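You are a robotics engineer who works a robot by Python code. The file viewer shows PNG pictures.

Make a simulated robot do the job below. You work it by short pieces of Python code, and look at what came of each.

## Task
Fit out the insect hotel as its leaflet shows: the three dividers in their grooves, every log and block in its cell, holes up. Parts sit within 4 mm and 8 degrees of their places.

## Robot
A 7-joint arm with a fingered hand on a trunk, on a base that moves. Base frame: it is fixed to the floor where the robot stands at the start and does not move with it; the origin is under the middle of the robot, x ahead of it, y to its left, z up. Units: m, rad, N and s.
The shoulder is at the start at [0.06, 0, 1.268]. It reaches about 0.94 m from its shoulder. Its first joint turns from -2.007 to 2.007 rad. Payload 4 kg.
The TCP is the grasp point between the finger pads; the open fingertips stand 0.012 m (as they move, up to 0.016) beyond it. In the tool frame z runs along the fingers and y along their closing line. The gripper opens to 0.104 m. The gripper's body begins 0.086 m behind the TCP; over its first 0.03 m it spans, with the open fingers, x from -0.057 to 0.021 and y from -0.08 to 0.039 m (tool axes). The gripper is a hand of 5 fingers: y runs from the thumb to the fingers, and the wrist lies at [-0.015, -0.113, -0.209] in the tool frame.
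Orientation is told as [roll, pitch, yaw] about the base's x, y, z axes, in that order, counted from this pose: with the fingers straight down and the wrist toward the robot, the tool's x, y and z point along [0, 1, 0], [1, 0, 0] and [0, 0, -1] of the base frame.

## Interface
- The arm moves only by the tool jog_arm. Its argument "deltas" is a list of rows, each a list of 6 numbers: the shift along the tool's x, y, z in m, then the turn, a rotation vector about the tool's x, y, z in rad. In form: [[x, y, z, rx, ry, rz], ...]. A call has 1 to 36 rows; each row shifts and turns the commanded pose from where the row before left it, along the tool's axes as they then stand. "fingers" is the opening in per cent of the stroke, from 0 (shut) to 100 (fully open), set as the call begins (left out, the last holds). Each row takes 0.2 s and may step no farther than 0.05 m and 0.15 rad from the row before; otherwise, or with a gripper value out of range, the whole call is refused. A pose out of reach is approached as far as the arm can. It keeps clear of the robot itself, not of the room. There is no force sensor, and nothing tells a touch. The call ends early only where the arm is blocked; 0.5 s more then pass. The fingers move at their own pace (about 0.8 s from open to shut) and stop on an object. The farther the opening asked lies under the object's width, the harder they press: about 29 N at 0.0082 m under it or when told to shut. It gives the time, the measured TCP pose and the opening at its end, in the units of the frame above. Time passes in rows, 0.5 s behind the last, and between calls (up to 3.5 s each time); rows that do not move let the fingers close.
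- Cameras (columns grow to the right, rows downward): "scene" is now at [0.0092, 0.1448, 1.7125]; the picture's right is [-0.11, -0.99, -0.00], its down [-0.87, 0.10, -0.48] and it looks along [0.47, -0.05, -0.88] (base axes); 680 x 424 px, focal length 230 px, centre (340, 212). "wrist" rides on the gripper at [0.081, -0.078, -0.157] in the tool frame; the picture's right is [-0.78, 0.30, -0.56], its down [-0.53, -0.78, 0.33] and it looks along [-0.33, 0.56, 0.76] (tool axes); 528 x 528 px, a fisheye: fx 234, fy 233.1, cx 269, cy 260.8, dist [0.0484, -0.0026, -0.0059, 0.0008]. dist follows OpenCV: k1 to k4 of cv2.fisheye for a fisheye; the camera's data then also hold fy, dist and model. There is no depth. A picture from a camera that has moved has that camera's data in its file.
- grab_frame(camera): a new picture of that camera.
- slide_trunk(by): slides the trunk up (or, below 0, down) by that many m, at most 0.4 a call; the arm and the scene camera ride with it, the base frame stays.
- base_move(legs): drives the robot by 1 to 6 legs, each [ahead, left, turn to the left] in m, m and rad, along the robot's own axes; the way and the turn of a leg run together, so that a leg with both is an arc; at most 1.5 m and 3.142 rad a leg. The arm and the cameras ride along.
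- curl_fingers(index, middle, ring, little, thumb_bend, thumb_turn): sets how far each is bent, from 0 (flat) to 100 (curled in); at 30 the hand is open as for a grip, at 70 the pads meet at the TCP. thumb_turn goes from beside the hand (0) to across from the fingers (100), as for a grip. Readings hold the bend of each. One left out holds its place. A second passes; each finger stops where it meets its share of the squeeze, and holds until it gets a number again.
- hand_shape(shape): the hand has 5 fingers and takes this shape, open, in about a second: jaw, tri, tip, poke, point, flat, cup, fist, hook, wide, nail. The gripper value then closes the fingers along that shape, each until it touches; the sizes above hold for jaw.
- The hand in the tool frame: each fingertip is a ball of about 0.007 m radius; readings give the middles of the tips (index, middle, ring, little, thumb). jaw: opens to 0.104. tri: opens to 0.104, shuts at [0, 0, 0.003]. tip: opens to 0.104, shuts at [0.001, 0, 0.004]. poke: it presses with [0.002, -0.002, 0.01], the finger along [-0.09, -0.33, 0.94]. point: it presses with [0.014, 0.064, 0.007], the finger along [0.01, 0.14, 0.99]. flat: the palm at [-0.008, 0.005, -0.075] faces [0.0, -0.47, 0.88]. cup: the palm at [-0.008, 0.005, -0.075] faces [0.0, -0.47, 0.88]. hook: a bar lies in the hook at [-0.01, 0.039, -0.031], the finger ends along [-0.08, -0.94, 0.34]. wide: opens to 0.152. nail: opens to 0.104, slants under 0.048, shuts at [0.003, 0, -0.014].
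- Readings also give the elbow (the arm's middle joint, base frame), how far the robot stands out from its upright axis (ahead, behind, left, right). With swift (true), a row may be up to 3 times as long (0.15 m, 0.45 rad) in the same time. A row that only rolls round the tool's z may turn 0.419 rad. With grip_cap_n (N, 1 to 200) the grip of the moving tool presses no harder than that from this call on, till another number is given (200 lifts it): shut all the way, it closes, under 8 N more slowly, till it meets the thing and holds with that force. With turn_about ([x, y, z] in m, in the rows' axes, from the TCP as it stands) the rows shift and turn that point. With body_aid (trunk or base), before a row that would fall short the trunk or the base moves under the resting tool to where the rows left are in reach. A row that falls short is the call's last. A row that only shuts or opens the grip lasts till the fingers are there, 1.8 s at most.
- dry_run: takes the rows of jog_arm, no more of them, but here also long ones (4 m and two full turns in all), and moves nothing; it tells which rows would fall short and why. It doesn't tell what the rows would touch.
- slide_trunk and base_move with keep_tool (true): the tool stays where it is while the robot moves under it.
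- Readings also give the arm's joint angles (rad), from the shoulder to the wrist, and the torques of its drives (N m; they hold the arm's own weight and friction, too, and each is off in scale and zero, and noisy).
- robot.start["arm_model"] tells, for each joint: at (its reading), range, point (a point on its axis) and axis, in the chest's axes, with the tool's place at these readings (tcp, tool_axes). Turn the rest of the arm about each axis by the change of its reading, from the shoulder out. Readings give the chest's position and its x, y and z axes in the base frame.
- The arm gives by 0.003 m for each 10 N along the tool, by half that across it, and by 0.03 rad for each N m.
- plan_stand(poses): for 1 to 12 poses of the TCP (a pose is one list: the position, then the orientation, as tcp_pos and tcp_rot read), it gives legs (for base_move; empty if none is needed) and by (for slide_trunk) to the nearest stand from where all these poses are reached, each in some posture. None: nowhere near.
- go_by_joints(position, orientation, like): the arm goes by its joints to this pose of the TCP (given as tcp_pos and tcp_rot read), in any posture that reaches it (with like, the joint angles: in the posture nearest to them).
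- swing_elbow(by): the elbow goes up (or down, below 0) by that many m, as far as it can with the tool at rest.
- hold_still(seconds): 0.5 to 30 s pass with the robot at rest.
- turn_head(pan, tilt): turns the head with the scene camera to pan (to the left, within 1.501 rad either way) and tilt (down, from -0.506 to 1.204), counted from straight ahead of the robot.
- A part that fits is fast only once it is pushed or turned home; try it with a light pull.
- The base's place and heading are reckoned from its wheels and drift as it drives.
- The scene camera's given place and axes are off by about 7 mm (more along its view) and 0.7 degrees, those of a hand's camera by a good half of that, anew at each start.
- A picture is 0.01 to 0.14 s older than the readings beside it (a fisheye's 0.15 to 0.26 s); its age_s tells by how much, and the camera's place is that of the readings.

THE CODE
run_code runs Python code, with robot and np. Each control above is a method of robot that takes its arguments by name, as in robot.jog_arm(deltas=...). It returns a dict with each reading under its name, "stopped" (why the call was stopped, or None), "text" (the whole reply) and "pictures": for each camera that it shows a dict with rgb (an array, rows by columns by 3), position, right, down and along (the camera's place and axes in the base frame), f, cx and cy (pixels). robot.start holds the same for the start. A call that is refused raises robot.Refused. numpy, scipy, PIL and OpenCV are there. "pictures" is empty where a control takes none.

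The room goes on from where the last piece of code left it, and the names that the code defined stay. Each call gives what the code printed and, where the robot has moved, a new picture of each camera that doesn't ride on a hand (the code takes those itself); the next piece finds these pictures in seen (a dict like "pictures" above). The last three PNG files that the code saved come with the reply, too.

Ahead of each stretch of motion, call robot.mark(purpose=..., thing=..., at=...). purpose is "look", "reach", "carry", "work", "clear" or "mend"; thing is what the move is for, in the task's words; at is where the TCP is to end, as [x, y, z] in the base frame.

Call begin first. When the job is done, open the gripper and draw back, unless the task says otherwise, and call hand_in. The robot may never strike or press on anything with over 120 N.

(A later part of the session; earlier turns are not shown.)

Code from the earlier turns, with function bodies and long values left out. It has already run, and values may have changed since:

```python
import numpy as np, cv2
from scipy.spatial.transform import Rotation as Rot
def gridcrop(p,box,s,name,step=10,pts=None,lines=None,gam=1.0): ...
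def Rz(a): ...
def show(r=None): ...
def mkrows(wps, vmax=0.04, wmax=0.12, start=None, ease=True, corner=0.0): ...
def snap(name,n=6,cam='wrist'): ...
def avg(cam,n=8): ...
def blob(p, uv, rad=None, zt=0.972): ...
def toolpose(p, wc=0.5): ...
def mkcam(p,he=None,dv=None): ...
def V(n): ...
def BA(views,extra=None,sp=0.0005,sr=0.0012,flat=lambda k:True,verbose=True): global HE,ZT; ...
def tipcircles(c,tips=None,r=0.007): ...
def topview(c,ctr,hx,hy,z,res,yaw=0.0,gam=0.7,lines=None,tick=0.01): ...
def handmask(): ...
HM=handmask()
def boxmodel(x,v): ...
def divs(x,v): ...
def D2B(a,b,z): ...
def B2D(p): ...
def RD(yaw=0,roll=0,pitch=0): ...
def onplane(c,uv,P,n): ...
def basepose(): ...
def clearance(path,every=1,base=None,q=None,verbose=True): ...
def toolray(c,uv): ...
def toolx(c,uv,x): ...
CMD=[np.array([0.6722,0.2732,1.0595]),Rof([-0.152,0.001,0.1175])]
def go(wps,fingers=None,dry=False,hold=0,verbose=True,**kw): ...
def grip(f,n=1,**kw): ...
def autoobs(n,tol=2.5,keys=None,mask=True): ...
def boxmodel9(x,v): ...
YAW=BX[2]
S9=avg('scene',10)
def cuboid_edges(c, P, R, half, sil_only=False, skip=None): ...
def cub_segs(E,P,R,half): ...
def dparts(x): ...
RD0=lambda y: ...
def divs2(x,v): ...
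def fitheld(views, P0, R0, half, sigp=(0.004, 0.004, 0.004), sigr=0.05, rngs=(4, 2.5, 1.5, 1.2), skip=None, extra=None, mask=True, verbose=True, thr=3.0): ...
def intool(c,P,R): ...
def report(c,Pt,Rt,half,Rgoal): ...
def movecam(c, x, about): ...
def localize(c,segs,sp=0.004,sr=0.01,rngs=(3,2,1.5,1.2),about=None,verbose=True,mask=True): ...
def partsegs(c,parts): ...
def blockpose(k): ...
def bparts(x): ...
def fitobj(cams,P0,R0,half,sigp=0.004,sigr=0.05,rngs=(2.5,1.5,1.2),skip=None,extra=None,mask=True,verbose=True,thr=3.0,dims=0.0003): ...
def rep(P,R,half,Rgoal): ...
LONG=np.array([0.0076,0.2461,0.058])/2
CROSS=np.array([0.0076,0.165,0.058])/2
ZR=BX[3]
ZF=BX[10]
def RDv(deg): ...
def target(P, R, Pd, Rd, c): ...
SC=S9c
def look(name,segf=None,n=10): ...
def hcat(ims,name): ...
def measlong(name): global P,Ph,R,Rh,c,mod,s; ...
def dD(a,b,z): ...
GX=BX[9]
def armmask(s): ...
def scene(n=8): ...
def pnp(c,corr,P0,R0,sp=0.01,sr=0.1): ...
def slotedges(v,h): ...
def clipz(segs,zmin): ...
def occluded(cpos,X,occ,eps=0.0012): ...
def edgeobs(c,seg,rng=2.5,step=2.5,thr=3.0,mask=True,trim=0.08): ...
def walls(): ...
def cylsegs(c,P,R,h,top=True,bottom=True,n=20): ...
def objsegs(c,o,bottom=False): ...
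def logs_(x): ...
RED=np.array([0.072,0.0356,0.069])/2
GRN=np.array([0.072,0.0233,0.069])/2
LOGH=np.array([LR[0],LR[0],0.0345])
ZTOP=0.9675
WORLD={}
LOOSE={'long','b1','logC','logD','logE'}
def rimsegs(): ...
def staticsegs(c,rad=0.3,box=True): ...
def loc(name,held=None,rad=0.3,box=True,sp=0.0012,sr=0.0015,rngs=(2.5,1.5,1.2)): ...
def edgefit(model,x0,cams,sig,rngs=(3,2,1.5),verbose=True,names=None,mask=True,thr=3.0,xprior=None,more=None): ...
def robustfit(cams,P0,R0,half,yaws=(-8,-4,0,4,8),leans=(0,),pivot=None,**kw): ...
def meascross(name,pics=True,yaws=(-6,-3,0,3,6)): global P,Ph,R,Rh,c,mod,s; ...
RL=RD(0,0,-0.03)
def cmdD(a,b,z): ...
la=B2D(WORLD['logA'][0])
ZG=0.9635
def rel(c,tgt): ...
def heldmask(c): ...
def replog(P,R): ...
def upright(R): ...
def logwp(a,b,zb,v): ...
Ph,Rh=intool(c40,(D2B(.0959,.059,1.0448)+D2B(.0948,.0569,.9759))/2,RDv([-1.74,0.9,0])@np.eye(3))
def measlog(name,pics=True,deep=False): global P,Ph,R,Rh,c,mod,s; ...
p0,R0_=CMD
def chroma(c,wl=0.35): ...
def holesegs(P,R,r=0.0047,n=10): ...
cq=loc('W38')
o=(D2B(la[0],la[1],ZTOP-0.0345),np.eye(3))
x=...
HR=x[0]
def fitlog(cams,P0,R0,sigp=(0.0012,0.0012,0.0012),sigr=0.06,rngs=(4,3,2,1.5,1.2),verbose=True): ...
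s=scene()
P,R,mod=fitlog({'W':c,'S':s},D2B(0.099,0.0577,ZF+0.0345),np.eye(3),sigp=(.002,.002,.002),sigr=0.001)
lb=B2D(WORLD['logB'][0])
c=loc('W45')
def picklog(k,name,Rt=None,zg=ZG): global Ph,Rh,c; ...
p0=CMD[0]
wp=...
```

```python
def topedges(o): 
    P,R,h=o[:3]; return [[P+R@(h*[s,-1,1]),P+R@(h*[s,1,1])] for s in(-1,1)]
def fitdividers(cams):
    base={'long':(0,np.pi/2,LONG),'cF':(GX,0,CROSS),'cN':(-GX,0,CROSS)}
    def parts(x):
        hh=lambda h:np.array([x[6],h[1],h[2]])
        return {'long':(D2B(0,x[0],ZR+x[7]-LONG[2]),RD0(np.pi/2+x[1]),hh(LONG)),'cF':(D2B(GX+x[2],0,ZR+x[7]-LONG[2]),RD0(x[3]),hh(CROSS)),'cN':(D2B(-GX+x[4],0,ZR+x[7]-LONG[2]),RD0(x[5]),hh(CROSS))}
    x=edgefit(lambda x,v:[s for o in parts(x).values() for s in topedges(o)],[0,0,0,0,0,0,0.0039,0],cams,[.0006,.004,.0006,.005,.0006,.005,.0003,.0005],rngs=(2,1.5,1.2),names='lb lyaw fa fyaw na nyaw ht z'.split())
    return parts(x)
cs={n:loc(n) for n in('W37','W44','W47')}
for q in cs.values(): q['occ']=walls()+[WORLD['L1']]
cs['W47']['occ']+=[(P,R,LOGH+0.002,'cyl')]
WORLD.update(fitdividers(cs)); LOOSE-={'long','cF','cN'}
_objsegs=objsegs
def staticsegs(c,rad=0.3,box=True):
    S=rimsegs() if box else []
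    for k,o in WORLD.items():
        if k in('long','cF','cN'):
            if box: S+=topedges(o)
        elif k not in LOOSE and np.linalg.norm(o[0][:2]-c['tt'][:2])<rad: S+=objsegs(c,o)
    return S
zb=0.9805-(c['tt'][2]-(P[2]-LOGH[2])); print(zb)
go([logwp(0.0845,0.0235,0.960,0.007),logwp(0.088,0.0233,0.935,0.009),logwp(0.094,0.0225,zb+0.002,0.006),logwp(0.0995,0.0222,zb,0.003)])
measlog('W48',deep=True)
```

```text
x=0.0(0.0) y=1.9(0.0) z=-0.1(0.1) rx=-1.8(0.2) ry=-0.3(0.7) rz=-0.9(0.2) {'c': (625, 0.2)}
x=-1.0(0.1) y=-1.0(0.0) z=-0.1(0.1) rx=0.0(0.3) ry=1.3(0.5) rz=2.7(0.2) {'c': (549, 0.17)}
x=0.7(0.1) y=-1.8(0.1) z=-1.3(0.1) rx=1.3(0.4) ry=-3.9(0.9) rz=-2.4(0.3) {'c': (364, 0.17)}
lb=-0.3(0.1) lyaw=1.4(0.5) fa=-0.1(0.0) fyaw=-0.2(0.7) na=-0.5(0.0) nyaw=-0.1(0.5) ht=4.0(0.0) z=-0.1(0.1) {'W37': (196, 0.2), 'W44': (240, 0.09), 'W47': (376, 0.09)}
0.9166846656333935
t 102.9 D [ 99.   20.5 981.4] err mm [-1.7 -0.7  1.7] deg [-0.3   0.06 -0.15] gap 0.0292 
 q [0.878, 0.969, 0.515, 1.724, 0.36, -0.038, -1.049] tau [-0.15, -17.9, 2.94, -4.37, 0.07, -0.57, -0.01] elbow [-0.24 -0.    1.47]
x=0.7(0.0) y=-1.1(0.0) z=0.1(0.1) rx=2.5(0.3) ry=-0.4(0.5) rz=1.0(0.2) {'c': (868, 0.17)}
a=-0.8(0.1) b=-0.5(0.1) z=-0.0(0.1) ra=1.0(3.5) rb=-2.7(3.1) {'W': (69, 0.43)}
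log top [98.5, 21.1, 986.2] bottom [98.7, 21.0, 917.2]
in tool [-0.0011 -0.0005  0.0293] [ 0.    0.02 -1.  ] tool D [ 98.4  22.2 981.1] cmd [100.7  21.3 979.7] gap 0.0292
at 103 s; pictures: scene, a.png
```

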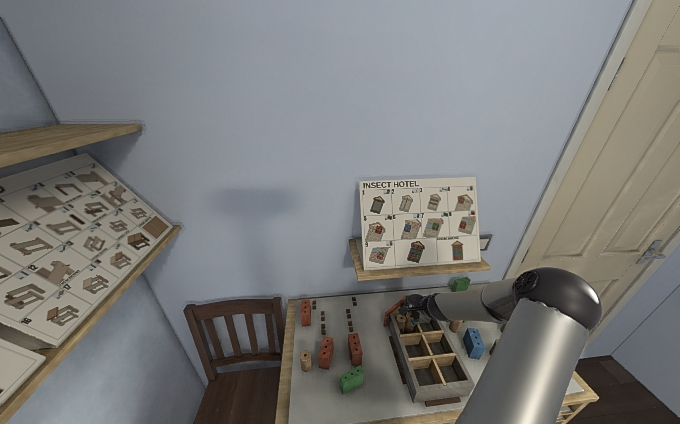

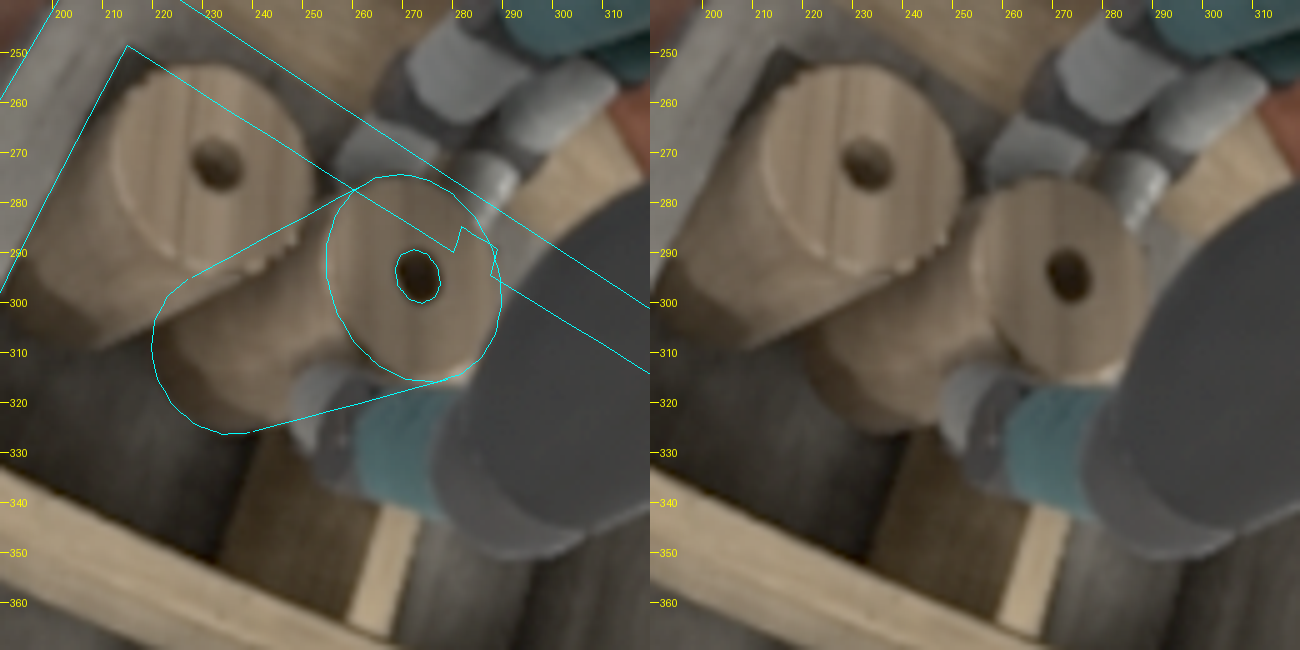

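```python
go([(CMD[0]+dD(1.8,0.3,0),CMD[1])],vmax=0.001,verbose=False)
robot.mark(purpose='clear',thing='log',at=list(CMD[0]+dD(-10,8,28)))
grip(41)
p0,R0_=CMD
lg=B2D(WORLD['logG'][0])
go([(p0+dD(0,0,14),R0_,0.012),(p0+dD(-25,10,28),RL,0.02)],fingers=48,ease=False,verbose=False)
snap('W49',10); c=loc('W49')
def fitplaced(k,a,b,sigr=0.001):
    s=scene(); c['mask']=heldmask(c); c['occ']=walls()+[w for kk,w in WORLD.items() if kk!=k]; s['occ']=c['occ']
    P,R,mod=fitlog({'W':c,'S':s},D2B(a,b,ZF+0.035),np.eye(3),sigp=(.002,.002,.0007),sigr=sigr,verbose=False); print(k,end=' '); replog(P,R)
    WORLD[k]=(P,R,LOGH,'cyl'); LOOSE.add(k); return mod('W')
L=fitplaced('L2',0.1,0.0217)+fitplaced('L1',0.1,0.0575)
gridcrop(c,(180,190,340,350),6,'a.png',gam=.6,lines=L)
robot.mark(purpose='reach',thing='log',at=list(D2B(lg[0],lg[1],ZG)))
wp=[(D2B(0.02,0.2,1.01),RL,0.04),(D2B(lg[0],lg[1]-0.02,1.005),RL,0.04),(D2B(lg[0],lg[1]+0.001,0.988),RL,0.02)]
clearance(go(wp,dry=True)); go(wp)
snap('W50',8); c=loc('W50'); print('true tool D',(B2D(c['tt'])*1e3).round(1),lg)
gridcrop(c,(160,190,400,430),4,'b.png',gam=.6,lines=objsegs(c,WORLD['logG']))
```

```text
t 105.0 gap 0.0454 bend [51.0, 52.0, 96.0, 96.0, 53.0, 100.0] tips [[0.0082, 0.0319, 0.0054], [-0.0095, 0.0297, 0.0038], [0.0, -0.0302, 0.0032]] D [101.6  20.4 981.5] None
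x=-3.0(0.0) y=0.3(0.0) z=1.9(0.1) rx=1.4(0.3) ry=-1.1(0.6) rz=-1.5(0.2) {'c': (892, 0.13)}
L2 log top [100.5, 22.1, 978.7] bottom [100.5, 22.0, 909.7]
L1 log top [99.7, 58.6, 980.4] bottom [99.7, 58.6, 911.4]
12 every row is in reach
{} ik err 0.0 q end [ 0.06  0.93  0.71  2.04  1.02 -0.82 -0.91] elbow D [-0.14  0.2   1.48]
t 109.5 D [  6.3 419.9 987.8] err mm [-2.5  1.7 -0.2] deg [-0.11 -0.06 -0.38] gap 0.0497 
 q [0.084, 0.942, 0.754, 2.054, 1.019, -0.86, -0.923] tau [0.63, -16.56, 3.44, -2.59, -0.55, -0.47, -0.04] elbow [-0.13  0.19  1.47]
x=-0.9(0.1) y=1.2(0.1) z=-0.7(0.1) rx=-1.6(0.6) ry=1.4(0.7) rz=-1.5(0.3) {'c': (286, 0.17)}
true tool D [  7.4 418.5 988.3] [0.00882587 0.41718736 0.933     ]
at 110 s; pictures: scene, a.png, b.png
```

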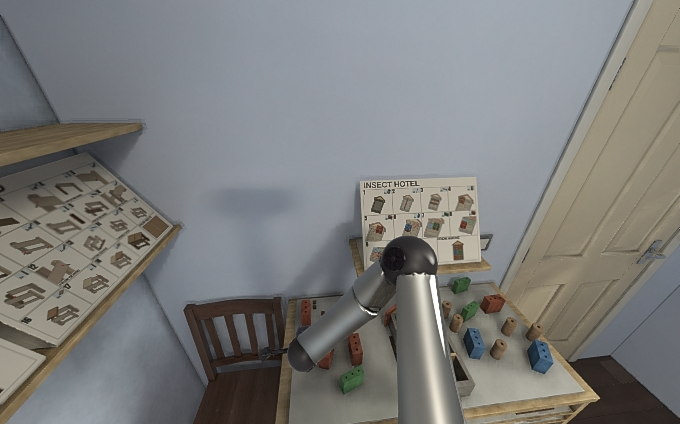

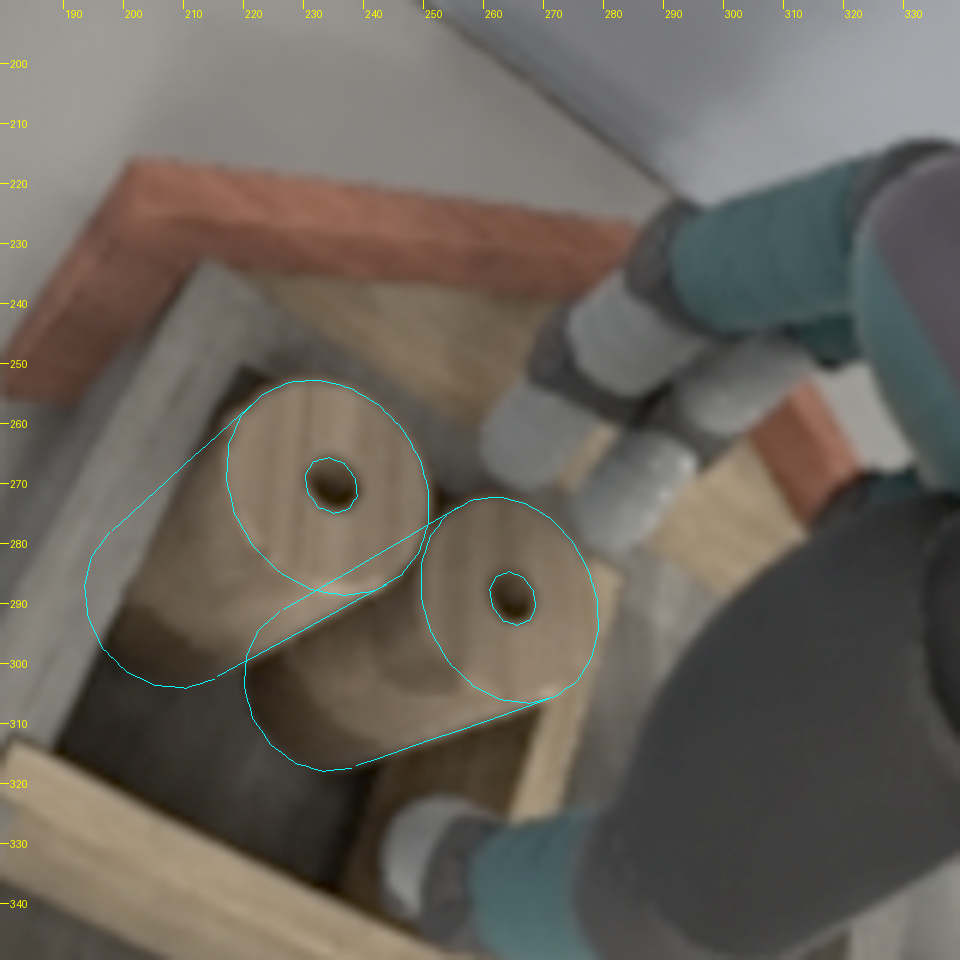

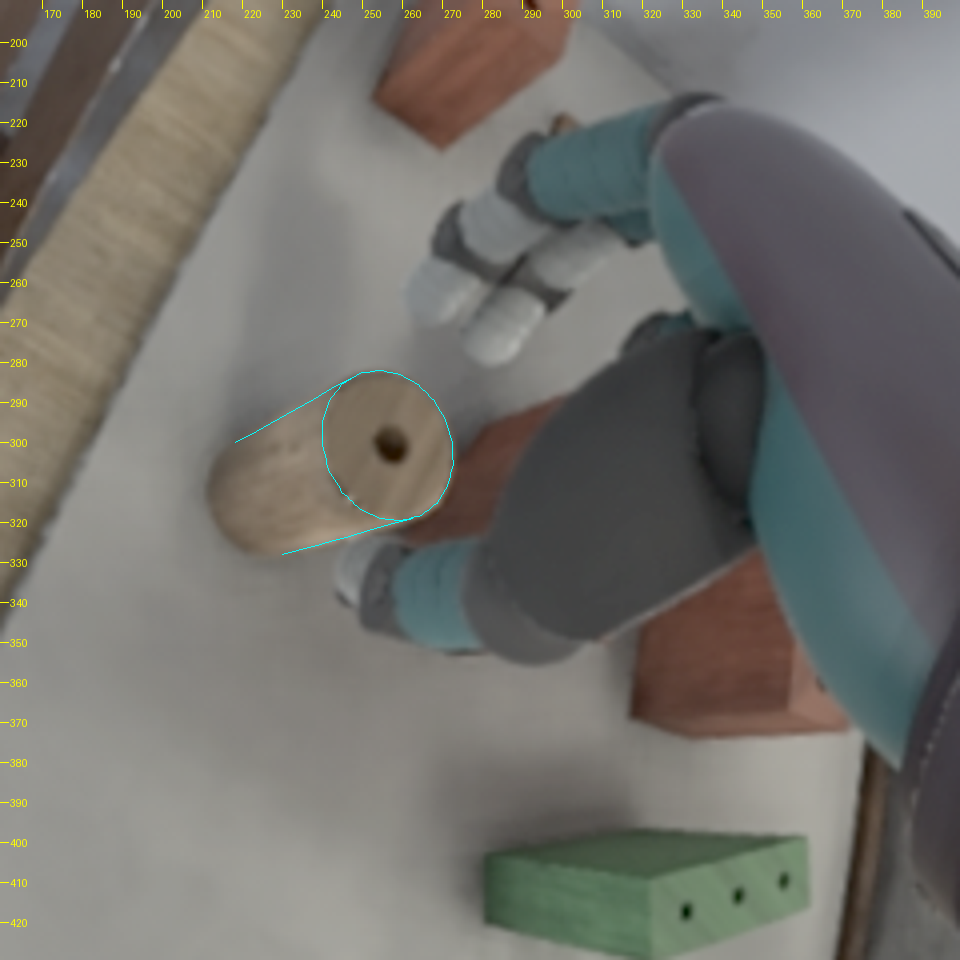

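```python
ZG=0.9655
picklog('logG','W51',zg=ZG)
robot.mark(purpose='carry',thing='log',at=list(D2B(0.0635,0.022,0.991)))
p0=CMD[0]
wp=[(p0+dD(0,0,12),RL,0.012),(p0+dD(0,-3,84),RL,0.035),(D2B(0.03,0.12,1.052),RL,0.045),(D2B(0.062,0.036,1.05),RL,0.03),(D2B(0.0655,0.029,1.046),RL,0.012)]
clearance(go(wp,dry=True)); go(wp)
measlog('W52')
```

```text
log at [  8.7 417.1 933.1] was [  8.8 417.2 933. ]
t 111.9 gap 0.0284 bend [58.0, 60.0, 96.0, 98.0, 60.0, 100.0] tips [[0.0091, 0.0232, 0.0042], [-0.0089, 0.0196, 0.0039], [0.0001, -0.023, 0.0026]] D [  8.5 418.4 965. ] None
x=-1.2(0.1) y=2.1(0.1) z=0.5(0.1) rx=0.6(0.9) ry=3.3(0.7) rz=-1.0(0.4) {'c': (279, 0.19)}
a=0.3(0.1) b=0.4(0.1) z=-0.1(0.2) ra=0.3(2.4) rb=-5.6(2.6) {'W': (90, 0.28)}
log top [9.0, 417.4, 967.4] bottom [9.4, 417.5, 898.4]
true tool [  9.9 415.8 964.5] in tool [ 0.0018 -0.0018  0.0315]
15 every row is in reach
{'shelf': (0.038, 13, 7)} ik err 0.0 q end [ 0.94  0.75  0.54  1.87  0.64  0.04 -1.27] elbow D [-0.28  0.03  1.52]
t 116.1 D [  64.6   27.6 1047.2] err mm [-0.9 -1.4  1.2] deg [-0.11 -0.06 -0.38] gap 0.0269 
 q [0.953, 0.75, 0.555, 1.876, 0.597, 0.024, -1.229] tau [-0.31, -16.86, 2.93, -4.28, 0.17, -0.39, 0.03] elbow [-0.28  0.02  1.52]
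x=-0.7(0.1) y=0.6(0.0) z=1.0(0.1) rx=1.1(0.4) ry=-1.5(0.6) rz=-1.9(0.2) {'c': (916, 0.16)}
a=1.5(0.2) b=0.6(0.2) z=0.1(0.3) ra=-28.4(2.5) rb=1.7(2.5) {'W': (90, 0.28), 'S': (36, 0.16)}
log top [65.7, 29.7, 1049.5] bottom [65.7, 27.9, 980.5]
in tool [ 0.0014 -0.0003  0.0314] [ 0.024  0.03  -0.999] tool D [  65.1   27.5 1046.5] cmd [  65.5   29.  1046. ] gap 0.0269
at 116 s; pictures: scene, a.png
```

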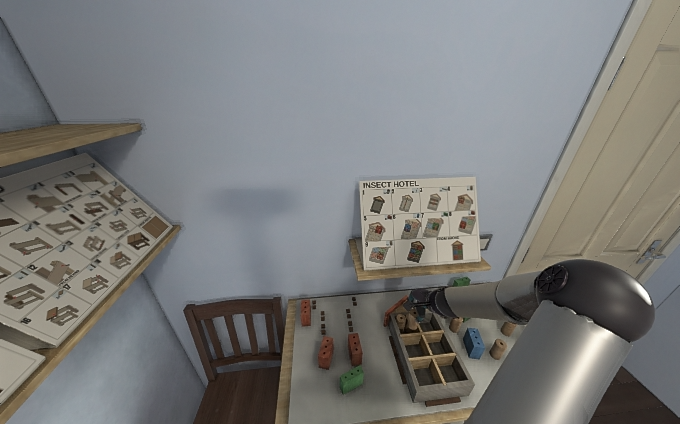

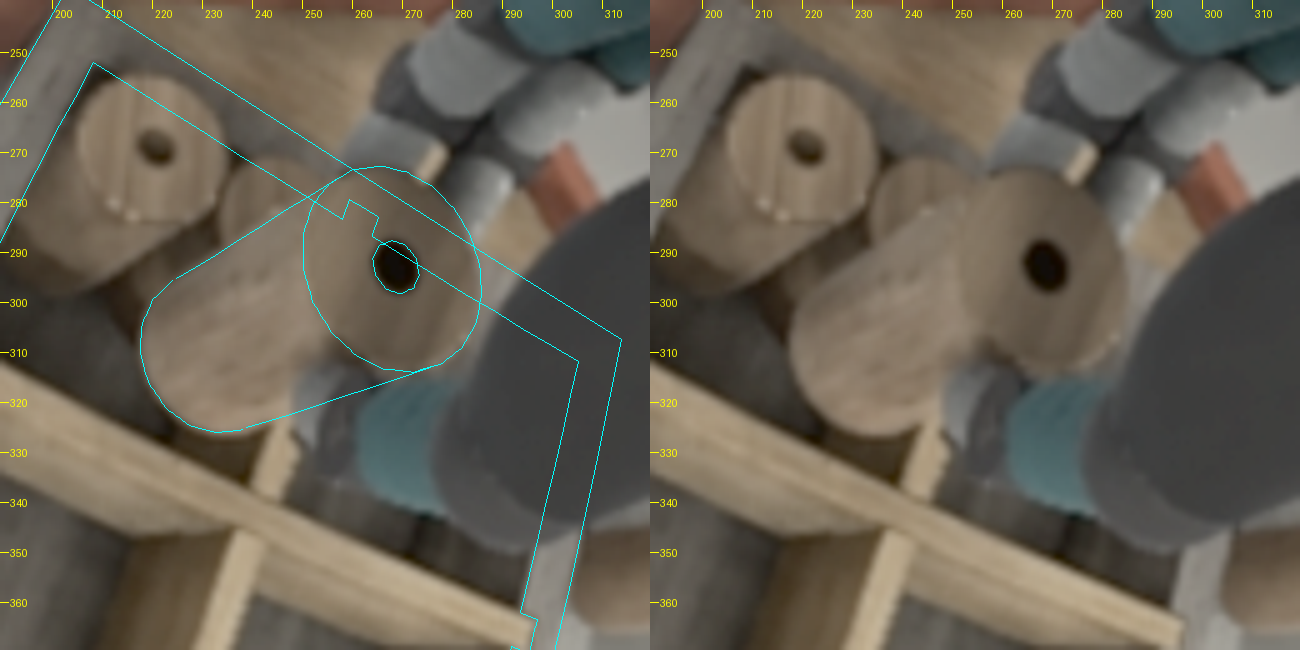

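```python
zb=0.9915-(c['tt'][2]-(P[2]-LOGH[2])); print(zb)
go([logwp(0.0642,0.028,0.974,0.004),logwp(0.0642,0.027,0.960,0.006),logwp(0.0636,0.0235,0.94,0.007),logwp(0.0633,0.021,zb,0.005)])
measlog('W53',deep=True)
```

```text
0.9255779879397215
t 118.6 D [ 60.4  20.6 993.1] err mm [-2.7  0.2  2.1] deg [-0.22 -0.34 -0.45] gap 0.0269 
 q [1.044, 0.942, 0.635, 1.841, 0.511, -0.066, -1.279] tau [0.51, -15.68, 3.37, -2.61, -0.08, -0.27, -0.1] elbow [-0.28 -0.03  1.47]
x=-1.7(0.0) y=-1.2(0.0) z=-0.8(0.0) rx=-0.5(0.3) ry=-3.6(0.5) rz=-1.7(0.2) {'c': (858, 0.16)}
a=-0.0(0.1) b=0.2(0.1) z=0.0(0.1) ra=4.6(2.9) rb=-1.1(3.5) {'W': (78, 0.26)}
log top [63.2, 22.9, 996.9] bottom [63.4, 23.2, 927.9]
in tool [ 0.0017 -0.0003  0.0314] [ 0.02   0.029 -0.999] tool D [ 62.6  20.6 993.7] cmd [ 63.1  20.4 991. ] gap 0.0269
at 119 s; pictures: scene, a.png
```

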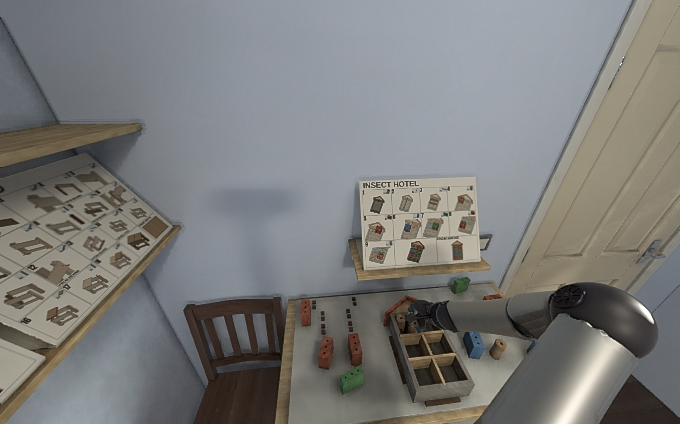

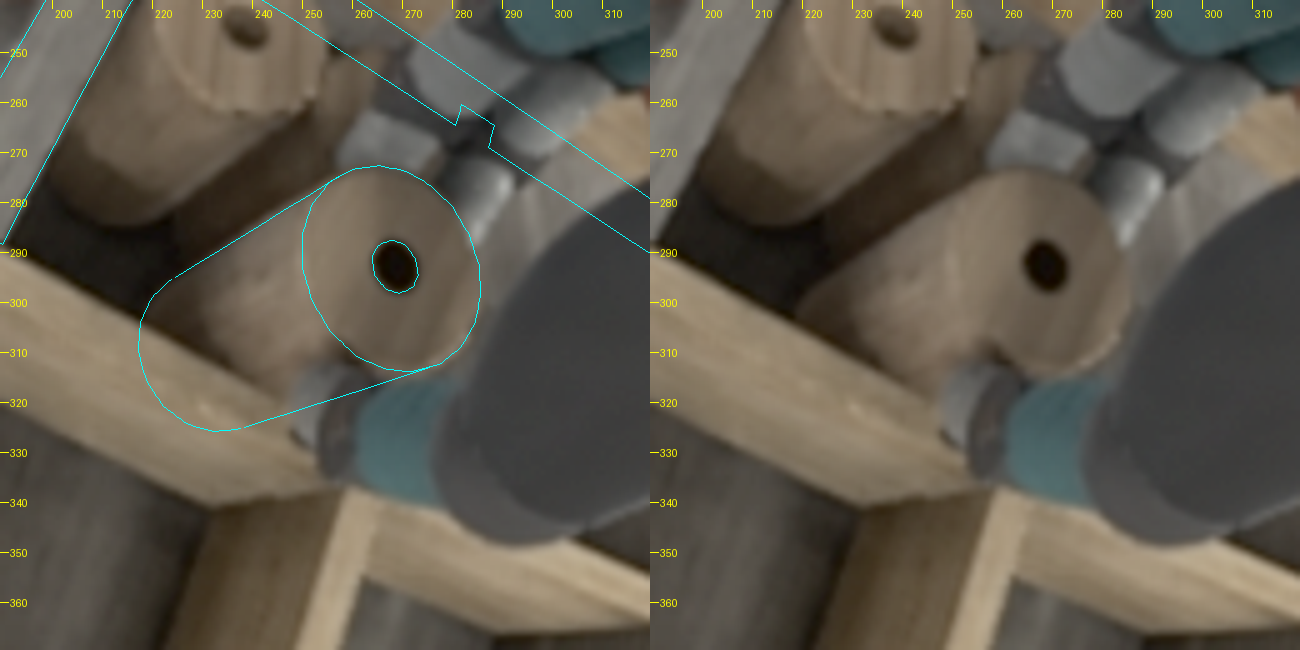

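```python
go([(CMD[0]+dD(0,-0.6,2.5),CMD[1],0.0025),(CMD[0]+dD(0,-2.0,2.5),CMD[1],0.0015)],ease=False)
measlog('W54',deep=True,pics=False)
robot.mark(purpose='clear',thing='log',at=list(CMD[0]+dD(-10,-8,20)))
grip(41)
p0,R0_=CMD
go([(p0+dD(0,0,10),R0_,0.01),(p0+dD(-22,-12,22),RL,0.02)],fingers=48,ease=False,verbose=False)
snap('W55',10); c=loc('W55')
WORLD['L3']=(D2B(0.0635,0.022,ZF+0.035),np.eye(3),LOGH,'cyl')
L=fitplaced('L3',0.0635,0.022)+fitplaced('L2',0.1,0.0217)+fitplaced('L1',0.1,0.0575)
gridcrop(c,(150,170,330,350),6,'a.png',gam=.6,lines=L)
```

```text
t 119.6 D [ 61.3  17.7 992.5] err mm [-1.8 -0.7 -1. ] deg [-0.16 -0.23 -0.28] gap 0.0251 
 q [1.044, 0.941, 0.632, 1.838, 0.511, -0.058, -1.279] tau [0.03, -17.65, 3.93, -3.03, 0.05, -0.23, -0.01] elbow [-0.28 -0.03  1.47]
x=-1.0(0.0) y=-1.1(0.0) z=0.1(0.0) rx=1.2(0.3) ry=0.5(0.5) rz=-1.6(0.2) {'c': (886, 0.18)}
a=-0.0(0.1) b=0.0(0.1) z=0.0(0.1) ra=8.2(2.8) rb=-2.5(3.5) {'W': (76, 0.29)}
log top [63.5, 21.2, 996.2] bottom [64.0, 22.1, 927.2]
in tool [ 0.002  -0.0003  0.0314] [ 0.012  0.026 -1.   ] tool D [ 62.9  18.9 993. ] cmd [ 63.1  18.4 993.5] gap 0.0251
t 121.1 gap 0.0426 bend [53.0, 54.0, 96.0, 96.0, 54.0, 100.0] tips [[0.0087, 0.0288, 0.0043], [-0.0087, 0.028, 0.0036], [-0.0003, -0.0298, 0.0028]] D [ 61.3  17.2 992.7] None
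x=-2.2(0.0) y=-1.1(0.0) z=0.7(0.0) rx=-3.5(0.4) ry=-2.1(0.5) rz=-1.5(0.2) {'c': (952, 0.17)}
L3 log top [63.2, 23.2, 979.4] bottom [63.2, 23.2, 910.4]
L2 log top [100.7, 22.1, 978.8] bottom [100.7, 22.1, 909.8]
L1 log top [99.3, 58.4, 980.2] bottom [99.3, 58.3, 911.2]
at 122 s; pictures: scene, a.png
```

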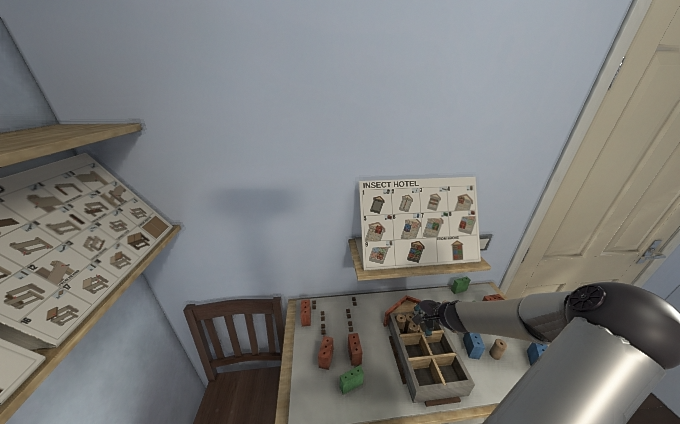

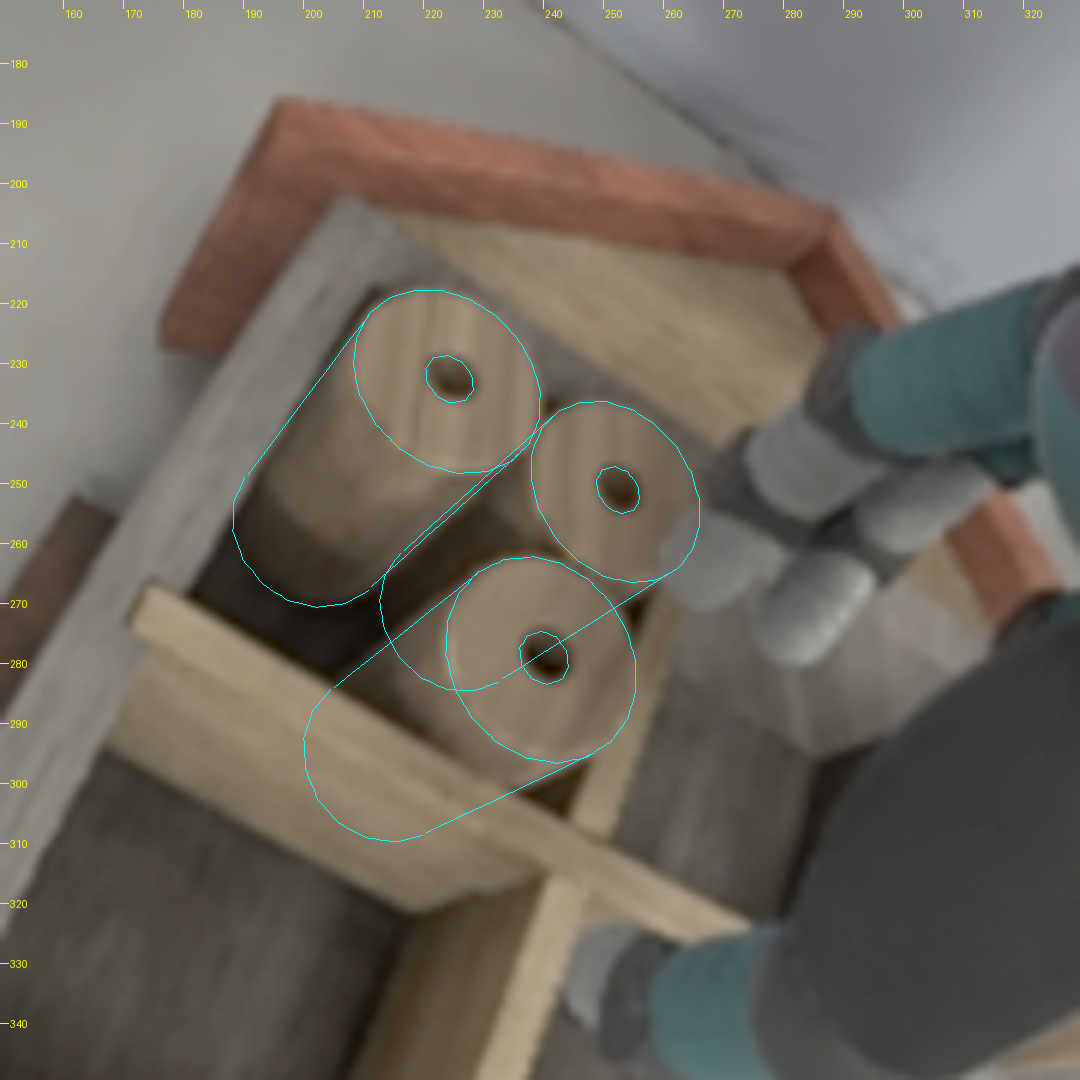

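```python
le=B2D(WORLD['logE'][0]); print(le)
robot.mark(purpose='reach',thing='log',at=list(D2B(le[0],le[1],ZG)))
wp=[(D2B(le[0]+0.01,le[1]+0.04,1.012),RL,0.045),(D2B(le[0],le[1],0.992),RL,0.02)]
clearance(go(wp,dry=True)); go(wp)
snap('W56',12); c=loc('W56'); print('true tool D',(B2D(c['tt'])*1e3).round(1))
gridcrop(c,(0,0,528,528),2.4,'a.png',gam=.7,step=50,lines=[s for k in('logE','b1','logC','logD') for s in objsegs(c,WORLD[k])])
```

```text
[-0.02575796 -0.25886416  0.933     ]
9 every row is in reach
{} ik err 0.0 q end [ 1.35  1.13  0.5   1.26  0.33  0.55 -1.45] elbow D [-0.35 -0.09  1.42]
t 124.6 D [ -28.2 -260.3  991.5] err mm [-2.4 -1.5 -0.5] deg [-0.06 -0.06 -0.26] gap 0.0483 
 q [1.349, 1.124, 0.485, 1.265, 0.358, 0.55, -1.47] tau [0.01, -21.33, 3.46, -5.27, 0.6, -0.14, -0.05] elbow [-0.35 -0.09  1.42]
x=-1.1(0.1) y=-2.7(0.1) z=-1.0(0.3) rx=0.5(0.9) ry=-2.7(0.7) rz=-1.0(0.5) {'c': (483, 0.14)}
true tool D [ -26.4 -258.   992.3]
at 125 s; pictures: scene, a.png
```

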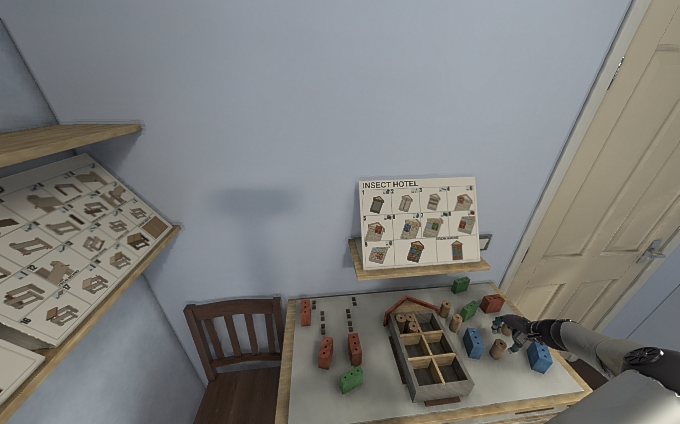

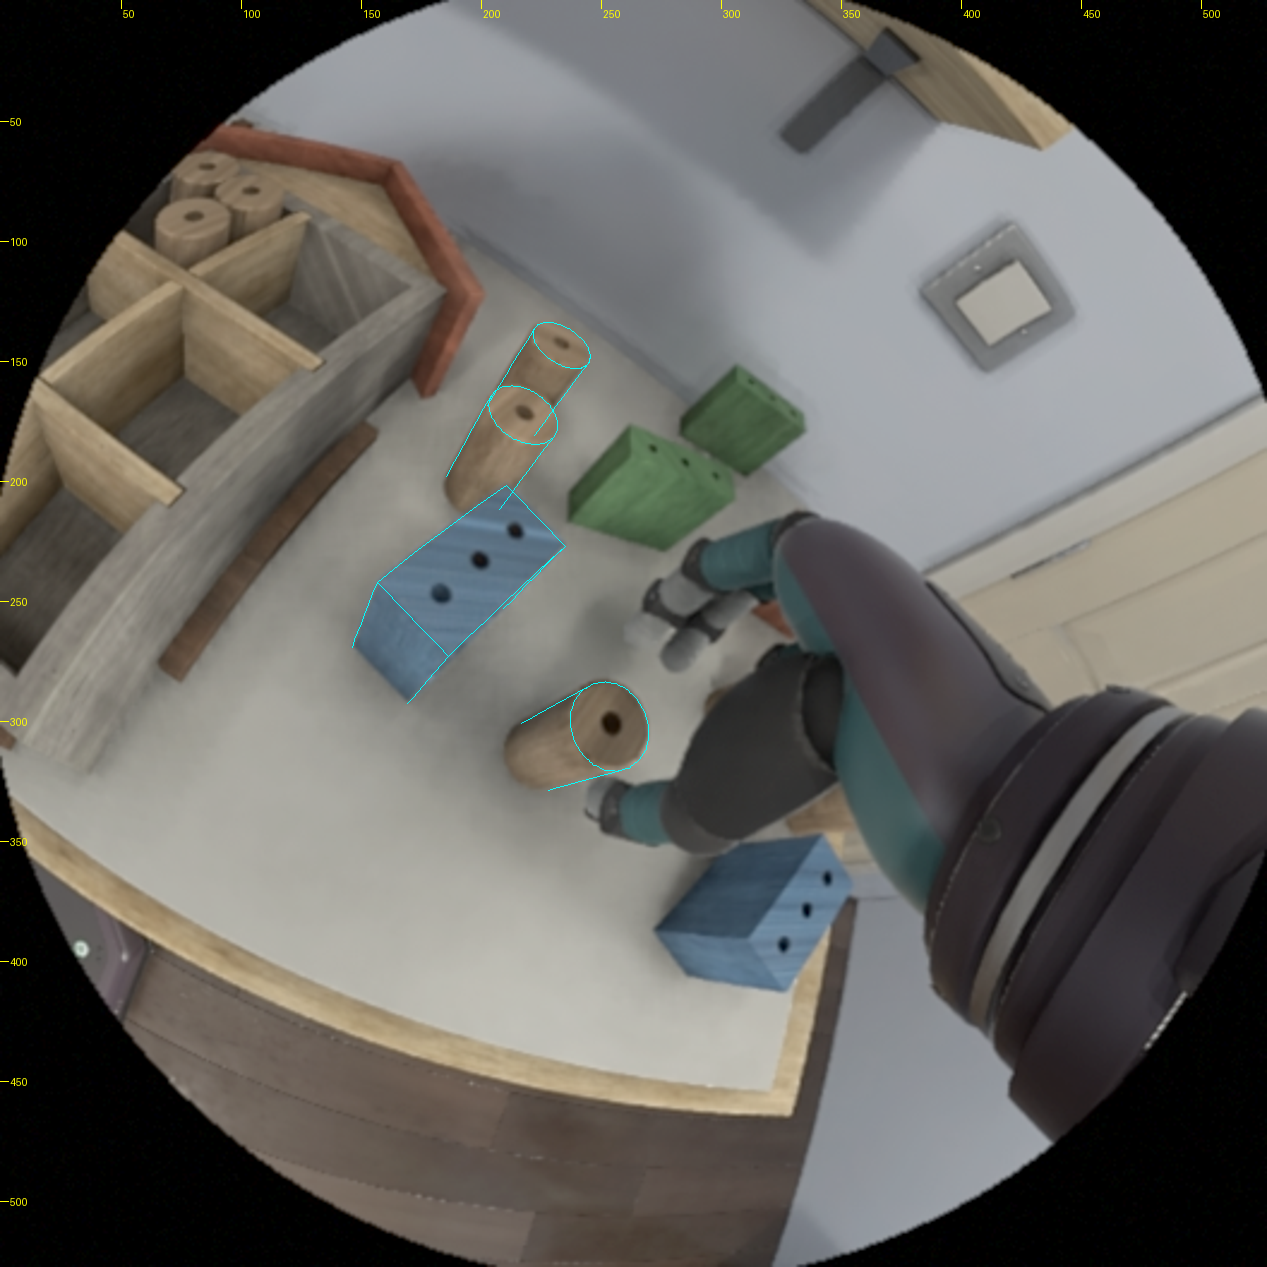

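```python
def fitstanding(k,cams,P0,yaw0,half,cyl=False,rngs=(4,3,2,1.5,1.2)):
    cams={v:dict(q) for v,q in cams.items()}
    for q in cams.values(): q['occ']=walls()+[w for kk,w in WORLD.items() if kk!=k]
    def pose(x): return (np.r_[P0[:2]+x[:2],ZTOP-0.0345],Rz(yaw0+x[2]),half)+(('cyl',) if cyl else ())
    E={v:cuboid_edges(q,*pose(np.zeros(3))[:3]) for v,q in cams.items()}
    x=edgefit(lambda x,v:cylsegs(cams[v],*pose(x)[:3]) if cyl else cub_segs(E[v],*pose(x)),np.zeros(3),cams,[.01,.01,.2],rngs=rngs,verbose=False)
    o=pose(x); WORLD[k]=o; print(k,(B2D(o[0])*1e3).round(1)[:2],'yaw',round(np.degrees(yaw0+x[2]-YAW),1)); return o
s=scene(); c['mask']=HM
s50=dict(SC); s50['rgb']=S9['rgb']
init={'g2':((0.808,-0.22),118.9,GRN),'g3':((0.949,-0.255),105.4,GRN),'r4':((0.842,-0.339),100,RED),'b2':((0.621,-0.374),-25.7,RED),'b1':((0.668,-0.171),-8.7,RED)}
for k,(xy,y,h) in init.items(): WORLD[k]=(np.r_[xy,0.933],Rz(np.radians(y)),h)
WORLD['logF']=(np.array([0.734,-0.341,0.933]),np.eye(3),LOGH,'cyl'); WORLD['logH']=(np.array([0.709,-0.424,0.933]),np.eye(3),LOGH,'cyl')
for k,(xy,y,h) in init.items(): fitstanding(k,{'W':c,'S':s},np.r_[xy,0],np.radians(y),h)
for k in('logC','logD','logF','logH'): fitstanding(k,{'W':c,'S':s},WORLD[k][0],0,LOGH,cyl=True)
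LOOSE-={'b1','logC','logD','logE'}; LOOSE|={'r4','logF','logH','g3'}
gridcrop(s,(430,265,570,385),7,'b.png',gam=.7,lines=[x for k in list(init)+['logC','logD','logF','logH'] for x in objsegs(s,WORLD[k])])
picklog('logE','W57',zg=0.9665)
robot.mark(purpose='carry',thing='log',at=list(D2B(0.0636,0.059,0.993)))
p0=CMD[0]
wp=[(p0+dD(0,0,12),RL,0.012),(p0+dD(0,3,86),RL,0.035),(D2B(0.02,-0.02,1.056),RL,0.045),(D2B(0.058,0.052,1.056),RL,0.03),(D2B(0.0645,0.06,1.0495),RL,0.01)]
clearance(go(wp,dry=True)); go(wp)
measlog('W58')
```

```text
g2 [ 133.2 -248.6] yaw 112.7
g3 [ 270.5 -295.2] yaw 102.4
r4 [ 156.1 -368.9] yaw 93.4
b2 [ -61.9 -384. ] yaw -31.1
b1 [   5.4 -185.1] yaw -15.3
logC [ 150.8 -155.5] yaw -3.9
logD [  86.6 -164.5] yaw -7.0
logF [  50.3 -360.9] yaw -6.3
logH [  20.5 -441. ] yaw -6.3
log at [ -24.8 -258.5  932.9] was [ -25.8 -258.9  933. ]
t 127.2 gap 0.0289 bend [59.0, 60.0, 97.0, 99.0, 58.0, 100.0] tips [[0.0092, 0.0209, 0.0042], [-0.0089, 0.0206, 0.0043], [-0.001, -0.0235, 0.0031]] D [ -27.2 -261.2  966.6] None
x=-0.6(0.0) y=-1.6(0.0) z=-0.5(0.0) rx=0.5(0.3) ry=-2.3(0.4) rz=-1.1(0.2) {'c': (845, 0.17)}
a=-1.1(0.1) b=-0.3(0.1) z=-0.1(0.2) ra=-22.8(2.4) rb=-9.5(2.4) {'W': (88, 0.28)}
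log top [-26.0, -258.8, 967.3] bottom [-25.3, -260.4, 898.3]
true tool [ -25.9 -259.5  967.1] in tool [-0.     -0.0007  0.0342]
14 every row is in reach
{'shelf': (0.036, 12, 7), 'leaf': (0.059, 12, 7)} ik err 0.0 q end [ 0.89  0.72  0.55  1.92  0.6  -0.02 -1.17] elbow D [-0.27  0.04  1.53]
t 130.6 D [  63.4   58.7 1049.5] err mm [-1.1 -1.3  0. ] deg [-0.17 -0.06 -0.27] gap 0.0277 
 q [0.892, 0.717, 0.555, 1.927, 0.546, -0.028, -1.114] tau [-0.58, -16.55, 3.04, -4.13, 0.08, -0.47, 0.06] elbow [-0.27  0.04  1.53]
x=-0.4(0.1) y=-0.8(0.0) z=-0.2(0.1) rx=2.0(0.3) ry=-1.8(0.5) rz=-0.7(0.1) {'c': (1037, 0.16)}
a=0.8(0.2) b=-0.5(0.2) z=0.0(0.3) ra=-3.2(2.6) rb=15.2(2.4) {'W': (88, 0.32), 'S': (34, 0.33)}
log top [65.5, 60.2, 1049.8] bottom [65.2, 58.4, 980.8]
in tool [-0.0006 -0.0004  0.0342] [ 0.023  0.034 -0.999] tool D [  64.8   60.  1049.5] cmd [  64.5   60.  1049.5] gap 0.0277
at 131 s; pictures: scene, b.png, a.png
```

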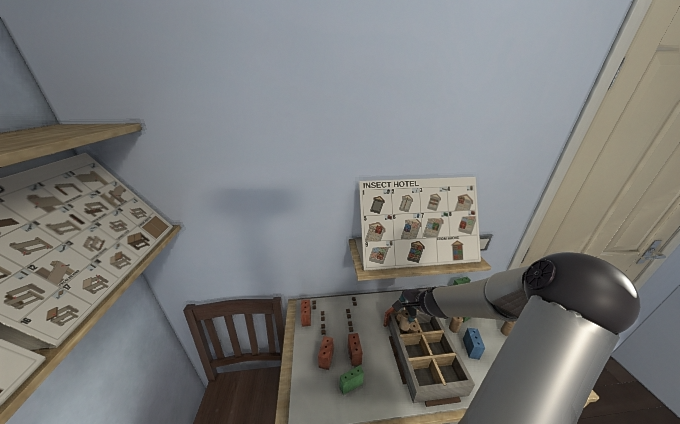

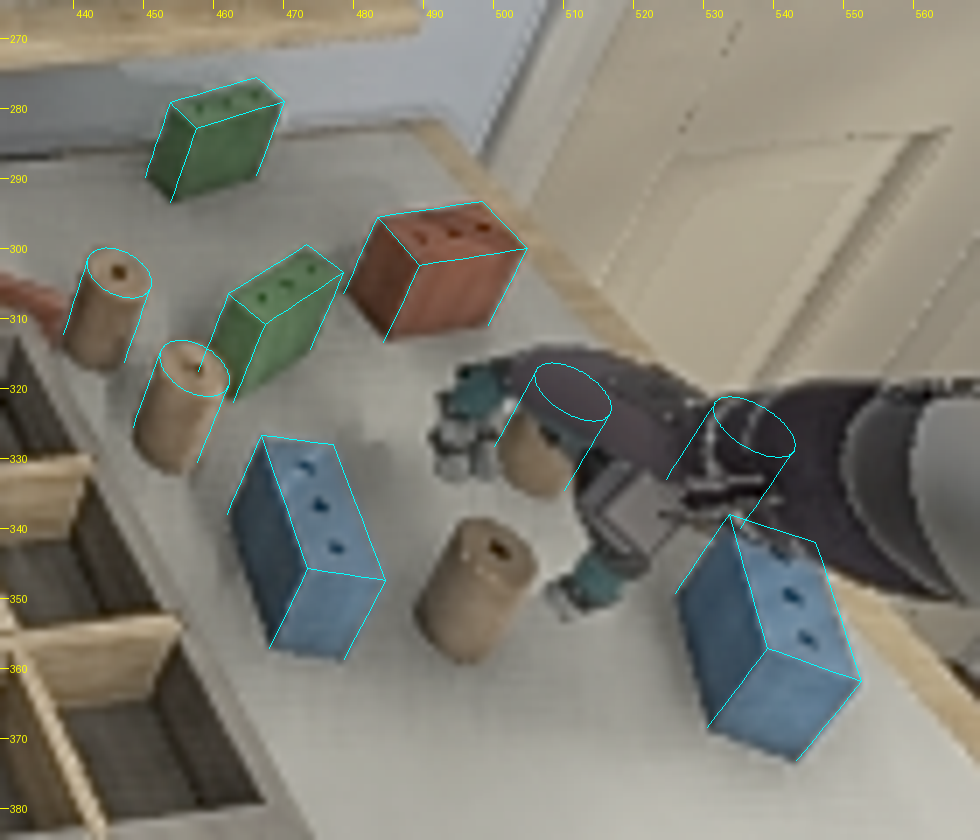

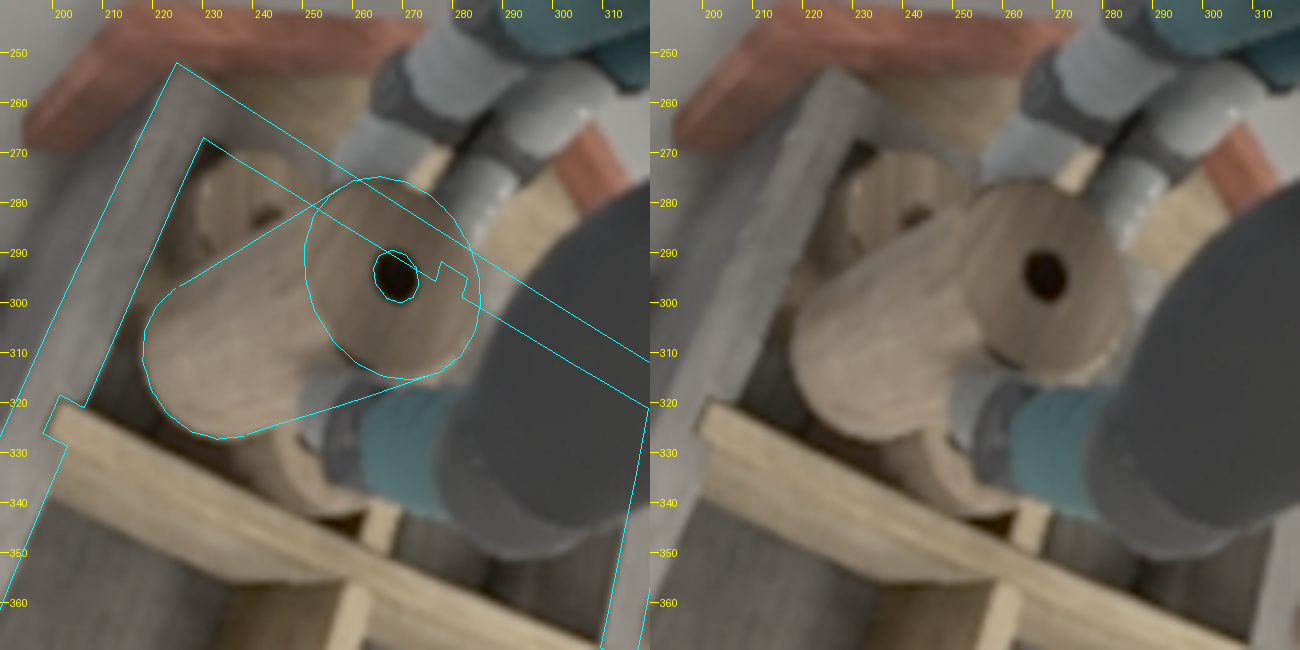

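```python
go([logwp(0.0622,0.0608,0.9808,0.002),logwp(0.0622,0.0608,0.974,0.003),logwp(0.064,0.059,0.970,0.002)],ease=False)
measlog('W59')
```

```text
t 132.4 D [  61.4   59.  1038.3] err mm [-1.6  0.2 -0.4] deg [ 0.05 -0.15  0.19] gap 0.0277 
 q [0.962, 0.773, 0.616, 1.927, 0.513, -0.04, -1.129] tau [0.57, -15.74, 3.55, -4.52, -0.06, -0.43, -0.06] elbow [-0.28  0.02  1.52]
x=-0.7(0.1) y=-0.8(0.0) z=-1.4(0.1) rx=2.2(0.4) ry=-1.0(0.6) rz=0.5(0.2) {'c': (713, 0.14)}
a=0.0(0.2) b=0.7(0.2) z=-0.1(0.3) ra=-2.2(2.8) rb=-3.9(2.6) {'W': (88, 0.32), 'S': (34, 0.45)}
log top [63.2, 60.8, 1040.0] bottom [63.7, 60.8, 971.0]
in tool [-0.     -0.0003  0.0343] [ 0.026  0.03  -0.999] tool D [  62.4   59.9 1039.8] cmd [  63.    58.8 1038.7] gap 0.0277
at 132 s; pictures: scene, a.png
```

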